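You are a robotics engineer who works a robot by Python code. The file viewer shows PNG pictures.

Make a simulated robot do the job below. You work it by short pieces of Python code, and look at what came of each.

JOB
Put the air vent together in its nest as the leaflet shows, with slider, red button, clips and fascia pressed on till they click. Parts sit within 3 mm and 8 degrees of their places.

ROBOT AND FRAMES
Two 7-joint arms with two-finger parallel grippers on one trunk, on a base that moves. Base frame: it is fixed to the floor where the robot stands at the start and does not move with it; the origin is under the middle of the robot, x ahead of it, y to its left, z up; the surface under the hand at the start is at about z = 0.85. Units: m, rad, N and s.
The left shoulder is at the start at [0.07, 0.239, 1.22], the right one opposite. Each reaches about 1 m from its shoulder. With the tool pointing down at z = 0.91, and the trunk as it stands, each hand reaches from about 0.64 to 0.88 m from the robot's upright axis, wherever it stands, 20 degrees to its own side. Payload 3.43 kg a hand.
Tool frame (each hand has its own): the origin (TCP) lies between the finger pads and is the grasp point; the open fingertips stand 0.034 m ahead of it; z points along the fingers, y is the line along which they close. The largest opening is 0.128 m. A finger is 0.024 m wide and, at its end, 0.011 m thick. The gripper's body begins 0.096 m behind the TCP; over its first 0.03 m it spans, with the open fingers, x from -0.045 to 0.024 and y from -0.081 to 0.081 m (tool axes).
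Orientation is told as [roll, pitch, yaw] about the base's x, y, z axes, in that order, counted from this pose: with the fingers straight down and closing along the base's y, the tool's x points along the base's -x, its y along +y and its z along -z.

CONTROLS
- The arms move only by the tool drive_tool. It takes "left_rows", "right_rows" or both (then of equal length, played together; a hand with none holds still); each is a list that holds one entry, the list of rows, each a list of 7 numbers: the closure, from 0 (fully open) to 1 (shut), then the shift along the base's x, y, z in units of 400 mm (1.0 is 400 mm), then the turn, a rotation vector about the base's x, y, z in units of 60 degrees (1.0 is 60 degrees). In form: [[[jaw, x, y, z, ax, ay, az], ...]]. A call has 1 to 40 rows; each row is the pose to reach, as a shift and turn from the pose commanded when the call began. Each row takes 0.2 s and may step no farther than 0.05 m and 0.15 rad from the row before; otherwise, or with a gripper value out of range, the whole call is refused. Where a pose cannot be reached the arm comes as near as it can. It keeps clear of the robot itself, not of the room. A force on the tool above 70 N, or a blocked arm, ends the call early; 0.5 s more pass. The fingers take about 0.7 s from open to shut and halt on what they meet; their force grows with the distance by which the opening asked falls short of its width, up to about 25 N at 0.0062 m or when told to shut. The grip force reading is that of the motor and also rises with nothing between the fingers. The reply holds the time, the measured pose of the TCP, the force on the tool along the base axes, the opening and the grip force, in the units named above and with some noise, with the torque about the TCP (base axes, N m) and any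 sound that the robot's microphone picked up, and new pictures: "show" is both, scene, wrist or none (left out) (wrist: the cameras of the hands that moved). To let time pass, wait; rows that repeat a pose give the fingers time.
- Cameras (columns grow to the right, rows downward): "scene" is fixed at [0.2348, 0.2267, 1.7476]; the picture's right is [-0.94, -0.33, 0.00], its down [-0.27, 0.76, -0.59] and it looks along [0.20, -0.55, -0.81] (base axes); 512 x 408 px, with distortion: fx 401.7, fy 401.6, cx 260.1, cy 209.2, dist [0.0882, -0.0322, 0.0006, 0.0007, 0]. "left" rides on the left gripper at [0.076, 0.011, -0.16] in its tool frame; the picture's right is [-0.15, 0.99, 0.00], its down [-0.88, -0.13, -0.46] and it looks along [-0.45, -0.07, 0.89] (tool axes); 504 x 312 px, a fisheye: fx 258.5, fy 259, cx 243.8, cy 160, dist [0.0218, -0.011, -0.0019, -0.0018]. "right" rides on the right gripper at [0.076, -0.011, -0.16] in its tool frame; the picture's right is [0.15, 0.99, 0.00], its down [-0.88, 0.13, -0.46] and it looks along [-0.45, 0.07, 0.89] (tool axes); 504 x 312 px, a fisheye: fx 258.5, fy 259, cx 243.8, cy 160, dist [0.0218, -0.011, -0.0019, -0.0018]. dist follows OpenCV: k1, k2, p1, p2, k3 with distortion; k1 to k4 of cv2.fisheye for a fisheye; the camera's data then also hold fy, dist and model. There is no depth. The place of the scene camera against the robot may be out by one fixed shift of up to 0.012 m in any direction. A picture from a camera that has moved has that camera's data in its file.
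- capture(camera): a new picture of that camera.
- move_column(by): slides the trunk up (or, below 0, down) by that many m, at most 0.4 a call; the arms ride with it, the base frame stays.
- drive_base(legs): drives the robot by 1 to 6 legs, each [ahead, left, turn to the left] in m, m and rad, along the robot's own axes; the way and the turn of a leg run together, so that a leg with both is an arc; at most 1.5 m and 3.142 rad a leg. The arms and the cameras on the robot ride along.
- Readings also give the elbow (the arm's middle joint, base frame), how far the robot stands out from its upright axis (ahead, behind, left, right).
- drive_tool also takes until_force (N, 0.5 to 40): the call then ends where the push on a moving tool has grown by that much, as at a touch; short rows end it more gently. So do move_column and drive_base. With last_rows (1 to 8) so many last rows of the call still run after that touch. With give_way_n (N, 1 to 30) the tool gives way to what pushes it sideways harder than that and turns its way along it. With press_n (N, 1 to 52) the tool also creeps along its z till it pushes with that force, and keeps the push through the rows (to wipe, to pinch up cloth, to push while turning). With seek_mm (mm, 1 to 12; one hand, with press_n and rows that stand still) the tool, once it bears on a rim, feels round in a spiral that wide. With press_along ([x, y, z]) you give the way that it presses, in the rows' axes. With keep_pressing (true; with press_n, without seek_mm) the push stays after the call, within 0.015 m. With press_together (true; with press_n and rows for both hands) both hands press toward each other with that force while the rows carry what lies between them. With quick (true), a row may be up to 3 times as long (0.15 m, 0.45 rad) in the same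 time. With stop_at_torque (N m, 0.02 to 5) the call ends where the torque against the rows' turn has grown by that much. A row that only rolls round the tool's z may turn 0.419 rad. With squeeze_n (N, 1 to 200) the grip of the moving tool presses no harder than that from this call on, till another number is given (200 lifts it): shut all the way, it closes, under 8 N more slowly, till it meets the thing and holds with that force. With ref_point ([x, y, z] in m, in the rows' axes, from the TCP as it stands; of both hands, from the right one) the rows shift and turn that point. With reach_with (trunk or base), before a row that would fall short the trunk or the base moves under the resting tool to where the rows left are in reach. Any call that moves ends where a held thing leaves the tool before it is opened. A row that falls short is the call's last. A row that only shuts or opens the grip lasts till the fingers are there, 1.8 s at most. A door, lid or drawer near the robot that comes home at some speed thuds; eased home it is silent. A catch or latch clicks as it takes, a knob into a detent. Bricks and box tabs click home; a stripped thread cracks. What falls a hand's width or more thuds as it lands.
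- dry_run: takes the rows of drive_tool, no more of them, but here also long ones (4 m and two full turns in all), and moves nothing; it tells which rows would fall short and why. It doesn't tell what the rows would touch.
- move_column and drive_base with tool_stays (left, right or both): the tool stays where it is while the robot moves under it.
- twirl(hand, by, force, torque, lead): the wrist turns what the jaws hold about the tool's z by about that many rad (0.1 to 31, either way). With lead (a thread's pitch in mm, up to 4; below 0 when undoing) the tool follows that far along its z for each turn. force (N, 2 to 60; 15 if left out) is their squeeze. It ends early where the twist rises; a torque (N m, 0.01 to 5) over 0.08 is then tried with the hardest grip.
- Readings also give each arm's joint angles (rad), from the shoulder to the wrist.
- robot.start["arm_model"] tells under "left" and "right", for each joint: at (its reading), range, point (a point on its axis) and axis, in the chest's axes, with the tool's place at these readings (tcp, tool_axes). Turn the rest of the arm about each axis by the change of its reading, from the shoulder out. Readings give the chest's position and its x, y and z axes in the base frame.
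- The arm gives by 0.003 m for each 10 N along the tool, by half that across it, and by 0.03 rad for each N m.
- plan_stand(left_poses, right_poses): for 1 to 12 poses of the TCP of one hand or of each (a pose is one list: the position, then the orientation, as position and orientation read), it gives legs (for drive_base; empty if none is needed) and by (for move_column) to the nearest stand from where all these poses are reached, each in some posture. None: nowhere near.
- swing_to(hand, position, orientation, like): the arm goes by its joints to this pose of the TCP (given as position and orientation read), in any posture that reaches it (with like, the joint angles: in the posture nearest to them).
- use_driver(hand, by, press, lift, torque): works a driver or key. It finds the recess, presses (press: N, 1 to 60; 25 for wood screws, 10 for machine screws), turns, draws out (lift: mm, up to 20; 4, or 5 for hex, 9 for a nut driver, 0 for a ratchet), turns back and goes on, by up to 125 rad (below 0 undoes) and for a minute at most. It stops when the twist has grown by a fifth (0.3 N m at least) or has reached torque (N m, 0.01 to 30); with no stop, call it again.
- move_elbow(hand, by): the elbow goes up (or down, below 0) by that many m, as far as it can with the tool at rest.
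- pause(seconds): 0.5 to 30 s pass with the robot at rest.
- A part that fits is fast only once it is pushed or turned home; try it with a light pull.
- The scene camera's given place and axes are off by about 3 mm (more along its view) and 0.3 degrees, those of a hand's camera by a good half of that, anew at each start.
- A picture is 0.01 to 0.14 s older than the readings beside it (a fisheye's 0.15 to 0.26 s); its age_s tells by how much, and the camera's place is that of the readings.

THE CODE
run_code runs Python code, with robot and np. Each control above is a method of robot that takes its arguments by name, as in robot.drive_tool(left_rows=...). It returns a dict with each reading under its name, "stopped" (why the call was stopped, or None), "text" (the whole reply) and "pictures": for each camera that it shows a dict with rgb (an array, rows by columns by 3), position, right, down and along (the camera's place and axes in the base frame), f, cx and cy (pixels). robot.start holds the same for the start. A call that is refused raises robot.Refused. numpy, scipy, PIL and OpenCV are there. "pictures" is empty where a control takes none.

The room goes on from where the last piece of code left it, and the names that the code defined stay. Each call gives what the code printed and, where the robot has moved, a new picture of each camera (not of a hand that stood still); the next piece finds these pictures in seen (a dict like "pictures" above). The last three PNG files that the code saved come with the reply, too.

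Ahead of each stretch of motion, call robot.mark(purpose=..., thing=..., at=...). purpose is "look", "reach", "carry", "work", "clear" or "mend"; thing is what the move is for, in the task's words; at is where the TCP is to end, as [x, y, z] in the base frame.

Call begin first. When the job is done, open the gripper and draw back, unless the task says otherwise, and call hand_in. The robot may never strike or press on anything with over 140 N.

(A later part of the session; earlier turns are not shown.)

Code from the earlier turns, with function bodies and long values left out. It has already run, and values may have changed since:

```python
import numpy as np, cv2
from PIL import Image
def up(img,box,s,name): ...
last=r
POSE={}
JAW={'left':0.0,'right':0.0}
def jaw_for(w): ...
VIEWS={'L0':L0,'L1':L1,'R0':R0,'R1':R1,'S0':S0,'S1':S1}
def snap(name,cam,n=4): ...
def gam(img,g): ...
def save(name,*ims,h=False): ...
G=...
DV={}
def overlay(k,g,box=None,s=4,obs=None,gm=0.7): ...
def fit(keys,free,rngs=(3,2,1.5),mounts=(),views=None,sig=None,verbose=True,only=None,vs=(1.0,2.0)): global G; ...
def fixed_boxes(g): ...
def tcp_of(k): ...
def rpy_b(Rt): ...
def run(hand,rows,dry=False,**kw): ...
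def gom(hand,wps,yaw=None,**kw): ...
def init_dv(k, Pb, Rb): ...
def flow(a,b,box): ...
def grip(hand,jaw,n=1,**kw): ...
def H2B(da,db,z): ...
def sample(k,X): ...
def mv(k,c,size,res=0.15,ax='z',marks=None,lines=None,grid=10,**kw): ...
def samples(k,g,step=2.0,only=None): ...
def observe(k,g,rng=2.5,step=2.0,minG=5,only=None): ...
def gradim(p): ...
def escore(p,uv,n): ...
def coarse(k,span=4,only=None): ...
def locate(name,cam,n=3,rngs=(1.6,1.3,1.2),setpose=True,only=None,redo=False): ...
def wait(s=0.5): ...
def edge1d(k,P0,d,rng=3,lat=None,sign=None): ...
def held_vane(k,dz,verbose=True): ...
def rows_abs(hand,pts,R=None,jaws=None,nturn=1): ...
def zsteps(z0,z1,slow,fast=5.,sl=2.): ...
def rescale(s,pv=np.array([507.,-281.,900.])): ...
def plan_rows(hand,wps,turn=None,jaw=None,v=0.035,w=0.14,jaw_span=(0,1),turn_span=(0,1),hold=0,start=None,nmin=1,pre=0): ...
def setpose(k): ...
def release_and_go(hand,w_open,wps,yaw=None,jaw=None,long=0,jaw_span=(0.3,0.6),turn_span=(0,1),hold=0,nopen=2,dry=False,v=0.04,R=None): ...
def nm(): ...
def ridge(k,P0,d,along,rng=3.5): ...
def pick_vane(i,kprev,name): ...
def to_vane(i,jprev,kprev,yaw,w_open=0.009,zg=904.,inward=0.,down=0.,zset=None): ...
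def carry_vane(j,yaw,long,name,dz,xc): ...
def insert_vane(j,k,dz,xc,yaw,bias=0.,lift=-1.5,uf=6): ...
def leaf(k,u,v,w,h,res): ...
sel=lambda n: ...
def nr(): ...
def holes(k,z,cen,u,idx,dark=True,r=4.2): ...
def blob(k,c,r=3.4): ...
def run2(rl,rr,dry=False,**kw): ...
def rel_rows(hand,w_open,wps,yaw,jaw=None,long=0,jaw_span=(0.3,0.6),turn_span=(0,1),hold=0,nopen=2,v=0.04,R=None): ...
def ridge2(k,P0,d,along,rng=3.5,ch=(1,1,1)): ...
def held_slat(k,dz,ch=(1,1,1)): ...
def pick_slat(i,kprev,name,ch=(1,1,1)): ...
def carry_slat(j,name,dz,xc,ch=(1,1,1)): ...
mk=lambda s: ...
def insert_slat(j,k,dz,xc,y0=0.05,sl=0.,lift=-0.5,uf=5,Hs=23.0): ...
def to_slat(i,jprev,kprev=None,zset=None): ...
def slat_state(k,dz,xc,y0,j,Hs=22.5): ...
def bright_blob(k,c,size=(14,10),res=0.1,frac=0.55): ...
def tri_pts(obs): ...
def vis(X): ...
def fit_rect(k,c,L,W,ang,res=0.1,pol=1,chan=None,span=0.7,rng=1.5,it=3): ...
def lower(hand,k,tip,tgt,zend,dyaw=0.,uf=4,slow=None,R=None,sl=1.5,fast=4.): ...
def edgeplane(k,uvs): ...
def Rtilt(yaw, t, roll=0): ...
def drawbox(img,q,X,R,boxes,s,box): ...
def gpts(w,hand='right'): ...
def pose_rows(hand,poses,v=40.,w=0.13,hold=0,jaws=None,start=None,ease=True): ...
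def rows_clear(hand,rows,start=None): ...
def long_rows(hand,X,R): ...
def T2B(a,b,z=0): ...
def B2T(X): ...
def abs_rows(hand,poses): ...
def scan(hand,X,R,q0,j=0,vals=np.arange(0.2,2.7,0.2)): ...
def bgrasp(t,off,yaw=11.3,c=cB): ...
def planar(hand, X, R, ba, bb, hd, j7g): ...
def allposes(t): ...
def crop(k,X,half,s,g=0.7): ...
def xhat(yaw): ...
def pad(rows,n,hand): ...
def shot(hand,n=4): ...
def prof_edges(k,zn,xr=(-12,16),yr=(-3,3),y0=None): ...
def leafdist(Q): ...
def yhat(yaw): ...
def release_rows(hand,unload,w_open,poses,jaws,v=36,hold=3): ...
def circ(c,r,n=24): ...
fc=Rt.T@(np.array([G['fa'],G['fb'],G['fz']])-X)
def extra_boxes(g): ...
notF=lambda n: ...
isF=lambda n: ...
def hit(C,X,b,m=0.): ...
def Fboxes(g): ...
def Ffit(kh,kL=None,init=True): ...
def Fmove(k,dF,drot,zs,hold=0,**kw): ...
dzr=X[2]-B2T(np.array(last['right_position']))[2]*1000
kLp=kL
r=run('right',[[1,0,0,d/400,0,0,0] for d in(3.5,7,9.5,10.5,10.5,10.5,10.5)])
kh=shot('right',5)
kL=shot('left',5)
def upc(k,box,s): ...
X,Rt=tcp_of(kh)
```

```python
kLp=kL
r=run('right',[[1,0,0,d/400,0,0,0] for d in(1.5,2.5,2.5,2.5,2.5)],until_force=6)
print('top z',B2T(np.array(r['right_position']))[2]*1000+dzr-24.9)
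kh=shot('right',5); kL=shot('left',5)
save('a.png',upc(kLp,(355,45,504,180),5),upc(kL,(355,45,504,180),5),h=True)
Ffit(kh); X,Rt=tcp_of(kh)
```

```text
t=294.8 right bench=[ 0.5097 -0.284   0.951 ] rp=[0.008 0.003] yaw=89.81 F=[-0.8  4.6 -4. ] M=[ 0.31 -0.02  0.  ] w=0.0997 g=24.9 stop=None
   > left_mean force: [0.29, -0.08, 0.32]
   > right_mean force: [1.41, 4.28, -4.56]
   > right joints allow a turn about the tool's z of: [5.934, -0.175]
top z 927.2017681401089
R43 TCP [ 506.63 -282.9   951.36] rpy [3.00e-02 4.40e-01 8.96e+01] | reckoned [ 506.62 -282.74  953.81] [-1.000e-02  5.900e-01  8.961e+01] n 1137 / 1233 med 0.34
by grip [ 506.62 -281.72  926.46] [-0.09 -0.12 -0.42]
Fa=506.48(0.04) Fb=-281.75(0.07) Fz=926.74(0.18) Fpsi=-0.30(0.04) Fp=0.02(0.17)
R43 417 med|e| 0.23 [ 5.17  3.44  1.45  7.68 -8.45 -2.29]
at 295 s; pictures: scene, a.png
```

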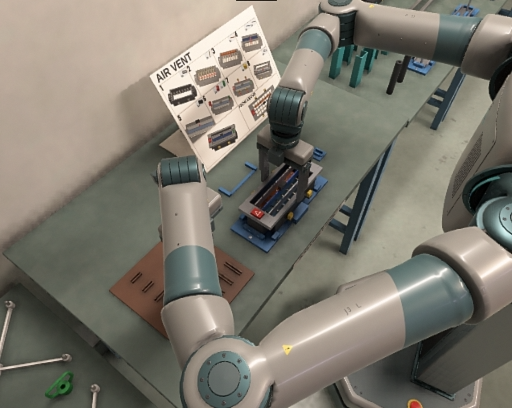

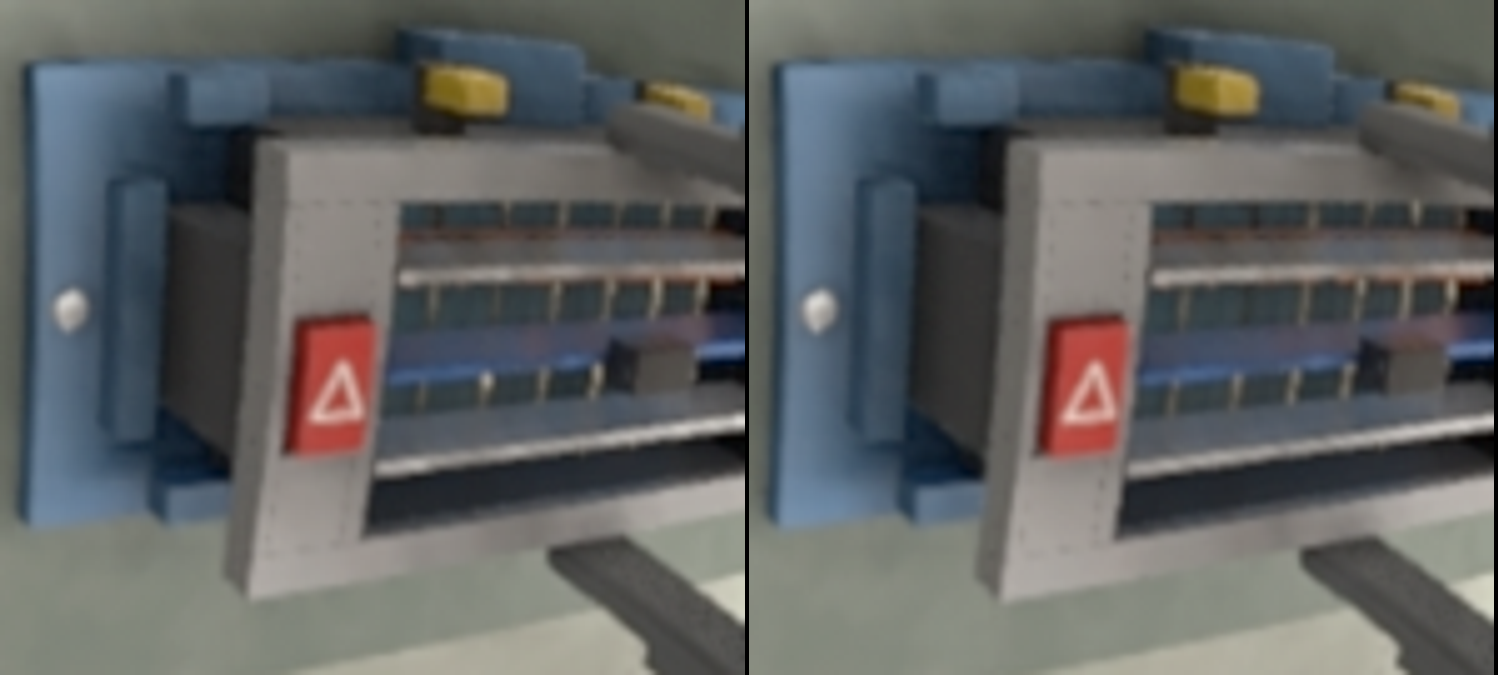

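```python
setpose(kh); X=B2T(POSE['right'][0])*1000
robot.mark(purpose='clear',thing='fascia',at=[float(x) for x in T2B(506,-290,1045)/1000])
j0=jaw_for(0.118); dn=-3/400
pre=[[1,0,0,dn,0,0,0],[1,0,0,dn,0,0,0],[jaw_for(0.104),0,0,dn,0,0,0],[j0,0,0,dn,0,0,0],[j0,0,0,dn,0,0,0]]
JAW['right']=j0
rr=pre+pose_rows('right',[(X+[0,0,30],Rtilt(89.6,0)),((506,-290,1045),Rtilt(87,0))],v=30,jaws=[j0,0.0],hold=3)
r=run('right',rr)
kh=shot('right',6); kL=shot('left',6); s=snap('S9','scene',6)
locate(kh,'right',only=notF,redo=True); DV[kL]=DV['L65'].copy(); locate(kL,'left',only=notF,redo=True)
G.update(Fa=506.6,Fb=-281.6,Fz=926.5,Fpsi=-0.35,Fp=0.,Fr=0.)
fit([kh,kL],['Fa','Fb','Fz','Fpsi','Fp','Fr','ha','hb','hpsi'],rngs=(1.8,1.4,1.2),sig={'Fp':0.5,'Fr':0.5},vs=(3,3))
save('a.png',upc(kh,(130,0,380,220),5)); up(s['rgb'],(215,140,345,265),8,'b.png')
save('c.png',mv(kh,H2B(0,0,926),(290,150),0.22,'z',g=0.7,grid=20))
```

```text
t=297.9 right bench=[ 0.5104 -0.2925  1.0455] rp=[0.008 0.001] yaw=87.12 F=[-0.2 -0.2 -0.3] M=[ 0.02 -0.01  0.  ] w=0.1262 g=0.2 stop=None
   > left_mean force: [-0.22, 0.08, 0.02]
   > right_mean force: [-0.19, -0.11, 0.24]
   > right joints allow a turn about the tool's z of: [5.76, -0.175]
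R44 TCP [ 505.86 -291.56 1046.6 ] rpy [4.500e-01 3.000e-02 8.706e+01] | reckoned [ 510.36 -292.46 1045.5 ] [ 0.  0. 87.] n 972 / 989 med 0.26
L71 TCP [526.63   7.16 990.78] rpy [  -0.21    0.   -179.94] | reckoned [525.6    7.13 990.72] [-2.0000e-01  1.4000e-01 -1.7997e+02] n 692 / 715 med 0.17
Fa=506.39(0.11) Fb=-282.31(0.17) Fz=926.09(0.20) Fpsi=-0.33(0.07) Fp=0.28(0.13) Fr=-0.11(0.21) ha=506.61(0.11) hb=-281.80(0.18) hpsi=-0.29(0.07)
R44 1482 med|e| 0.23 [ 2.54  2.77 -0.38  1.35 -2.93 -3.5 ]
L71 966 med|e| 0.13 [ 2.22  2.13  0.95  1.49 -4.33  0.53]
at 298 s; pictures: scene, right, a.png, b.png, c.png
```

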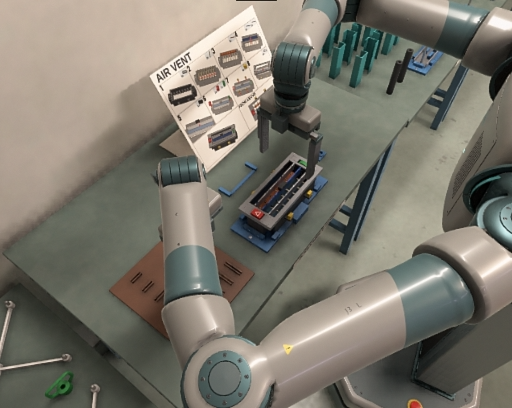

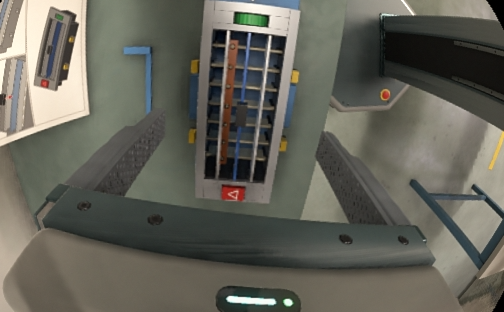

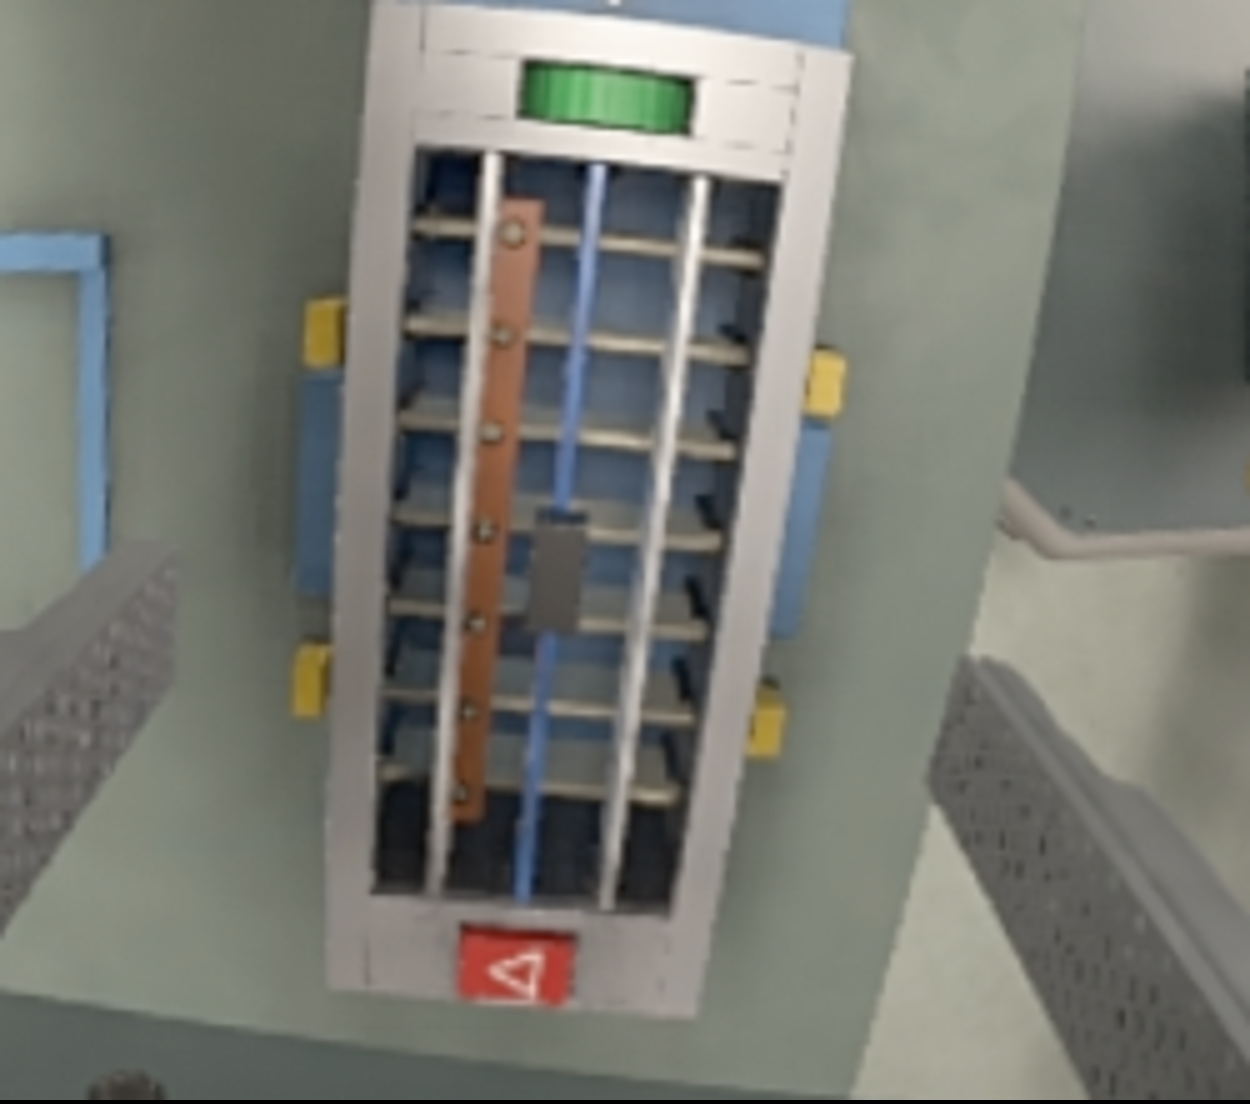

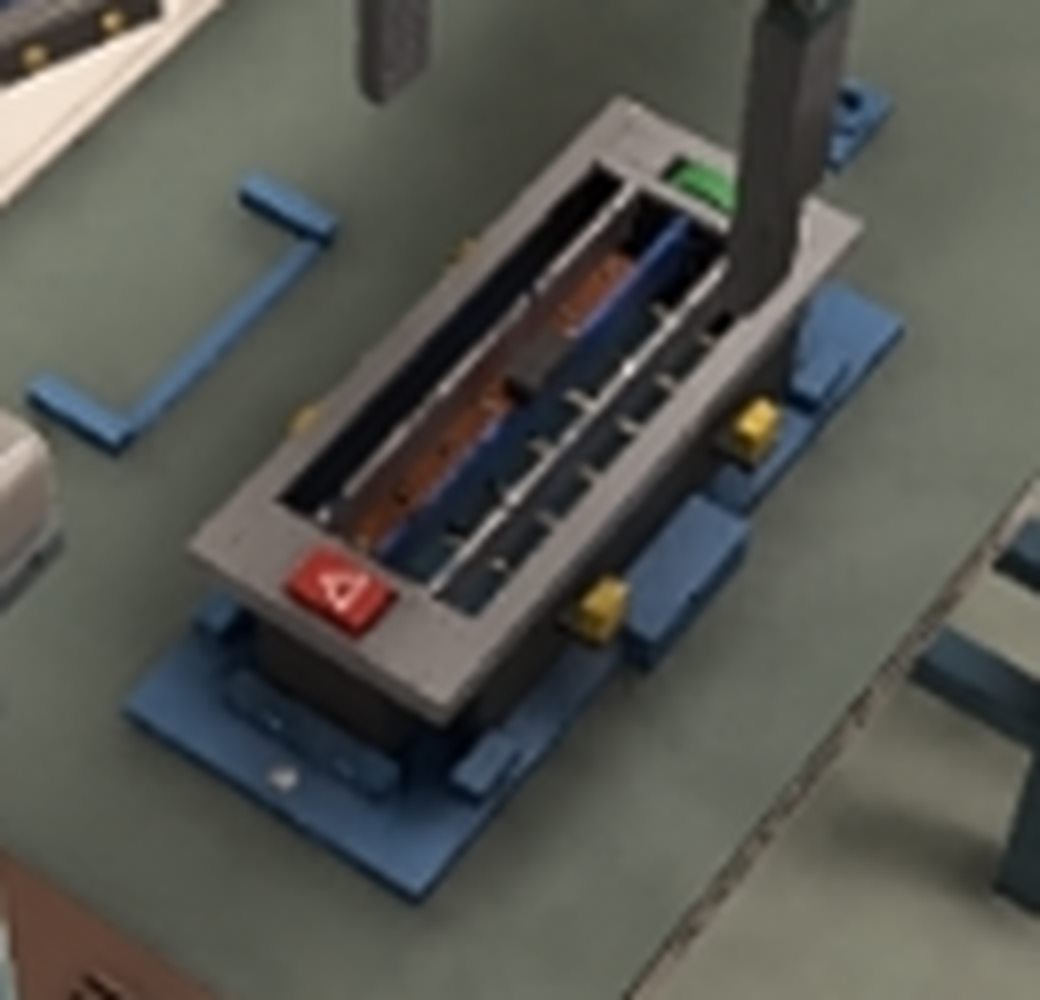

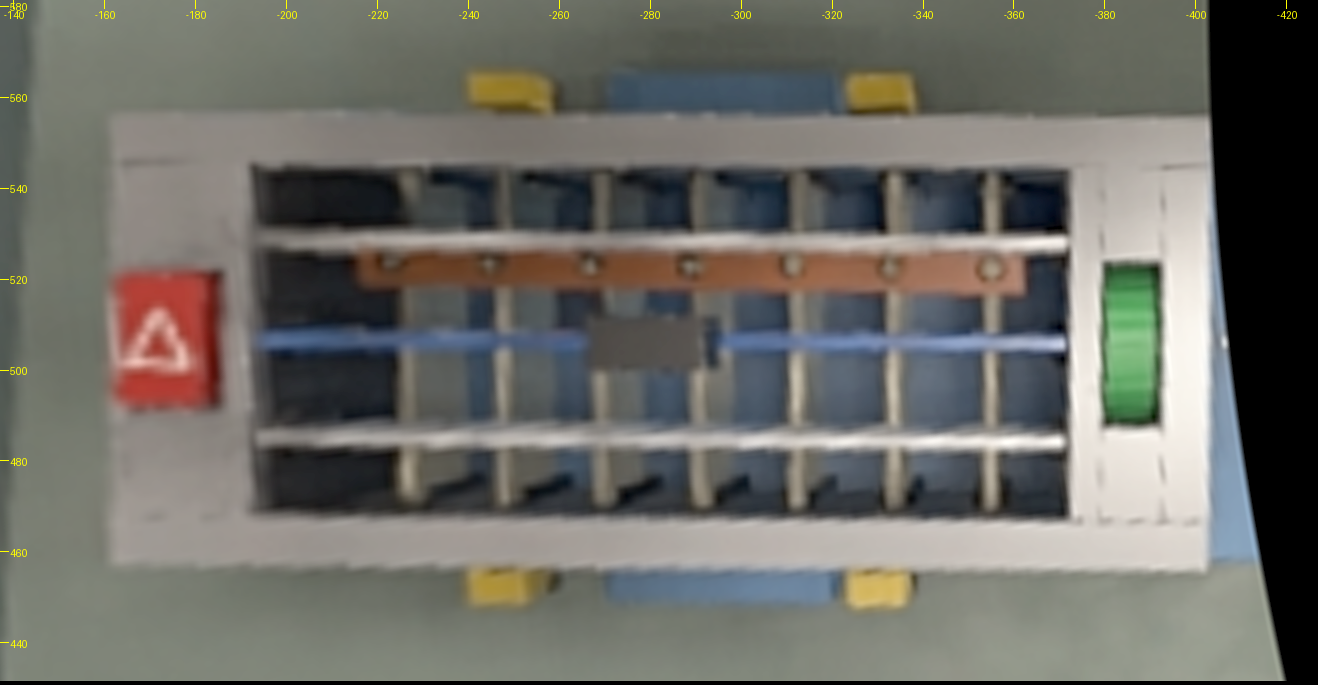

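```python
def rot(im,n): return np.ascontiguousarray(np.rot90(im,n))
save('a.png',rot(upc('R27',(360,60,504,210),6),0),rot(upc('R31',(370,60,504,200),6),0),h=True)
a=np.array(Image.fromarray(VIEWS['S9']['rgb']).resize((1024,816),Image.LANCZOS)); b=np.array(Image.fromarray(VIEWS['S1']['rgb']).resize((1024,816),Image.LANCZOS))
save('b.png',b[:520,250:950],a[:520,250:950],h=True)
print(last['left_width'],last['right_width'],last['left_grip_force'],last['right_grip_force'])
```

```text
0.0385 0.1262 0.1 0.2
at 298 s; pictures: a.png, b.png
```

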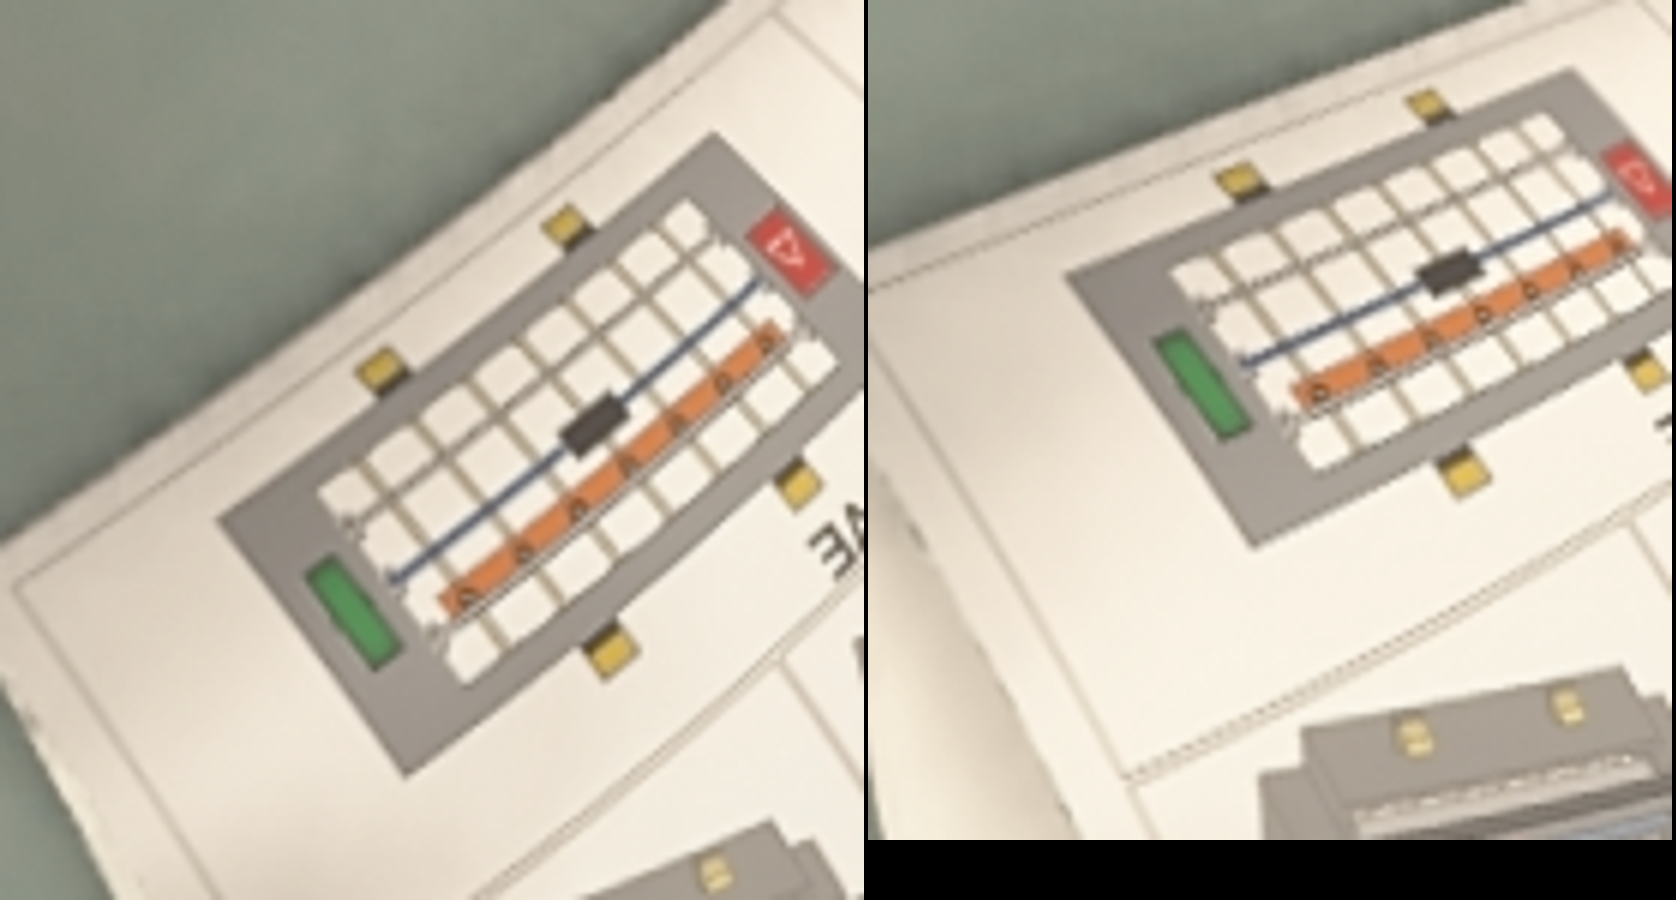

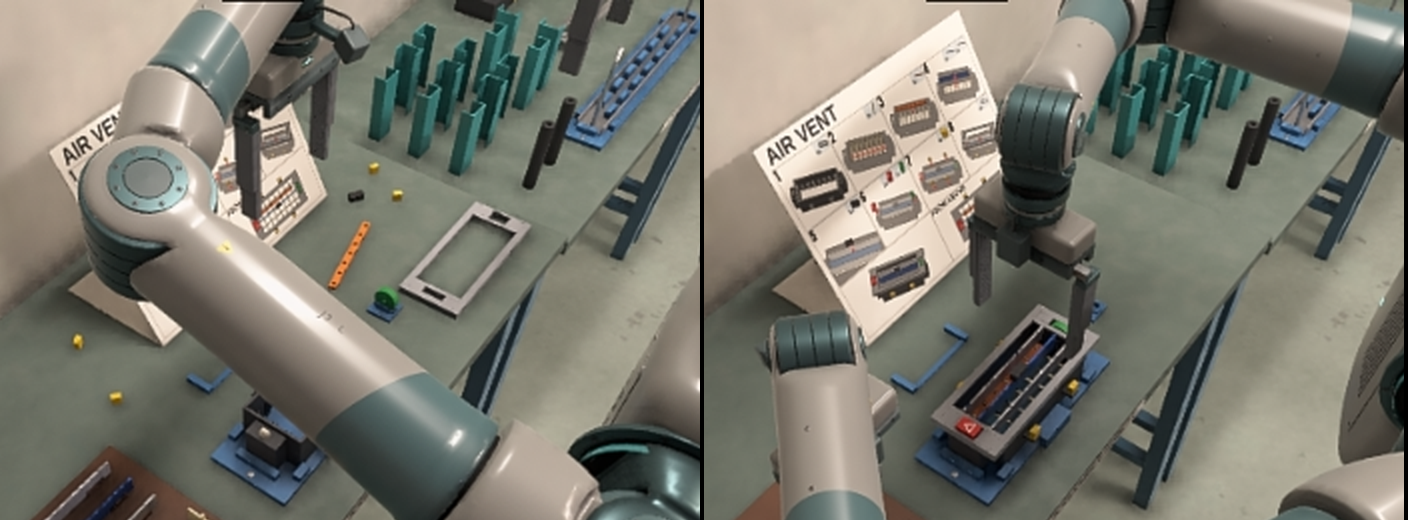

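Request:
hand_in()

```text
Handed in.
```

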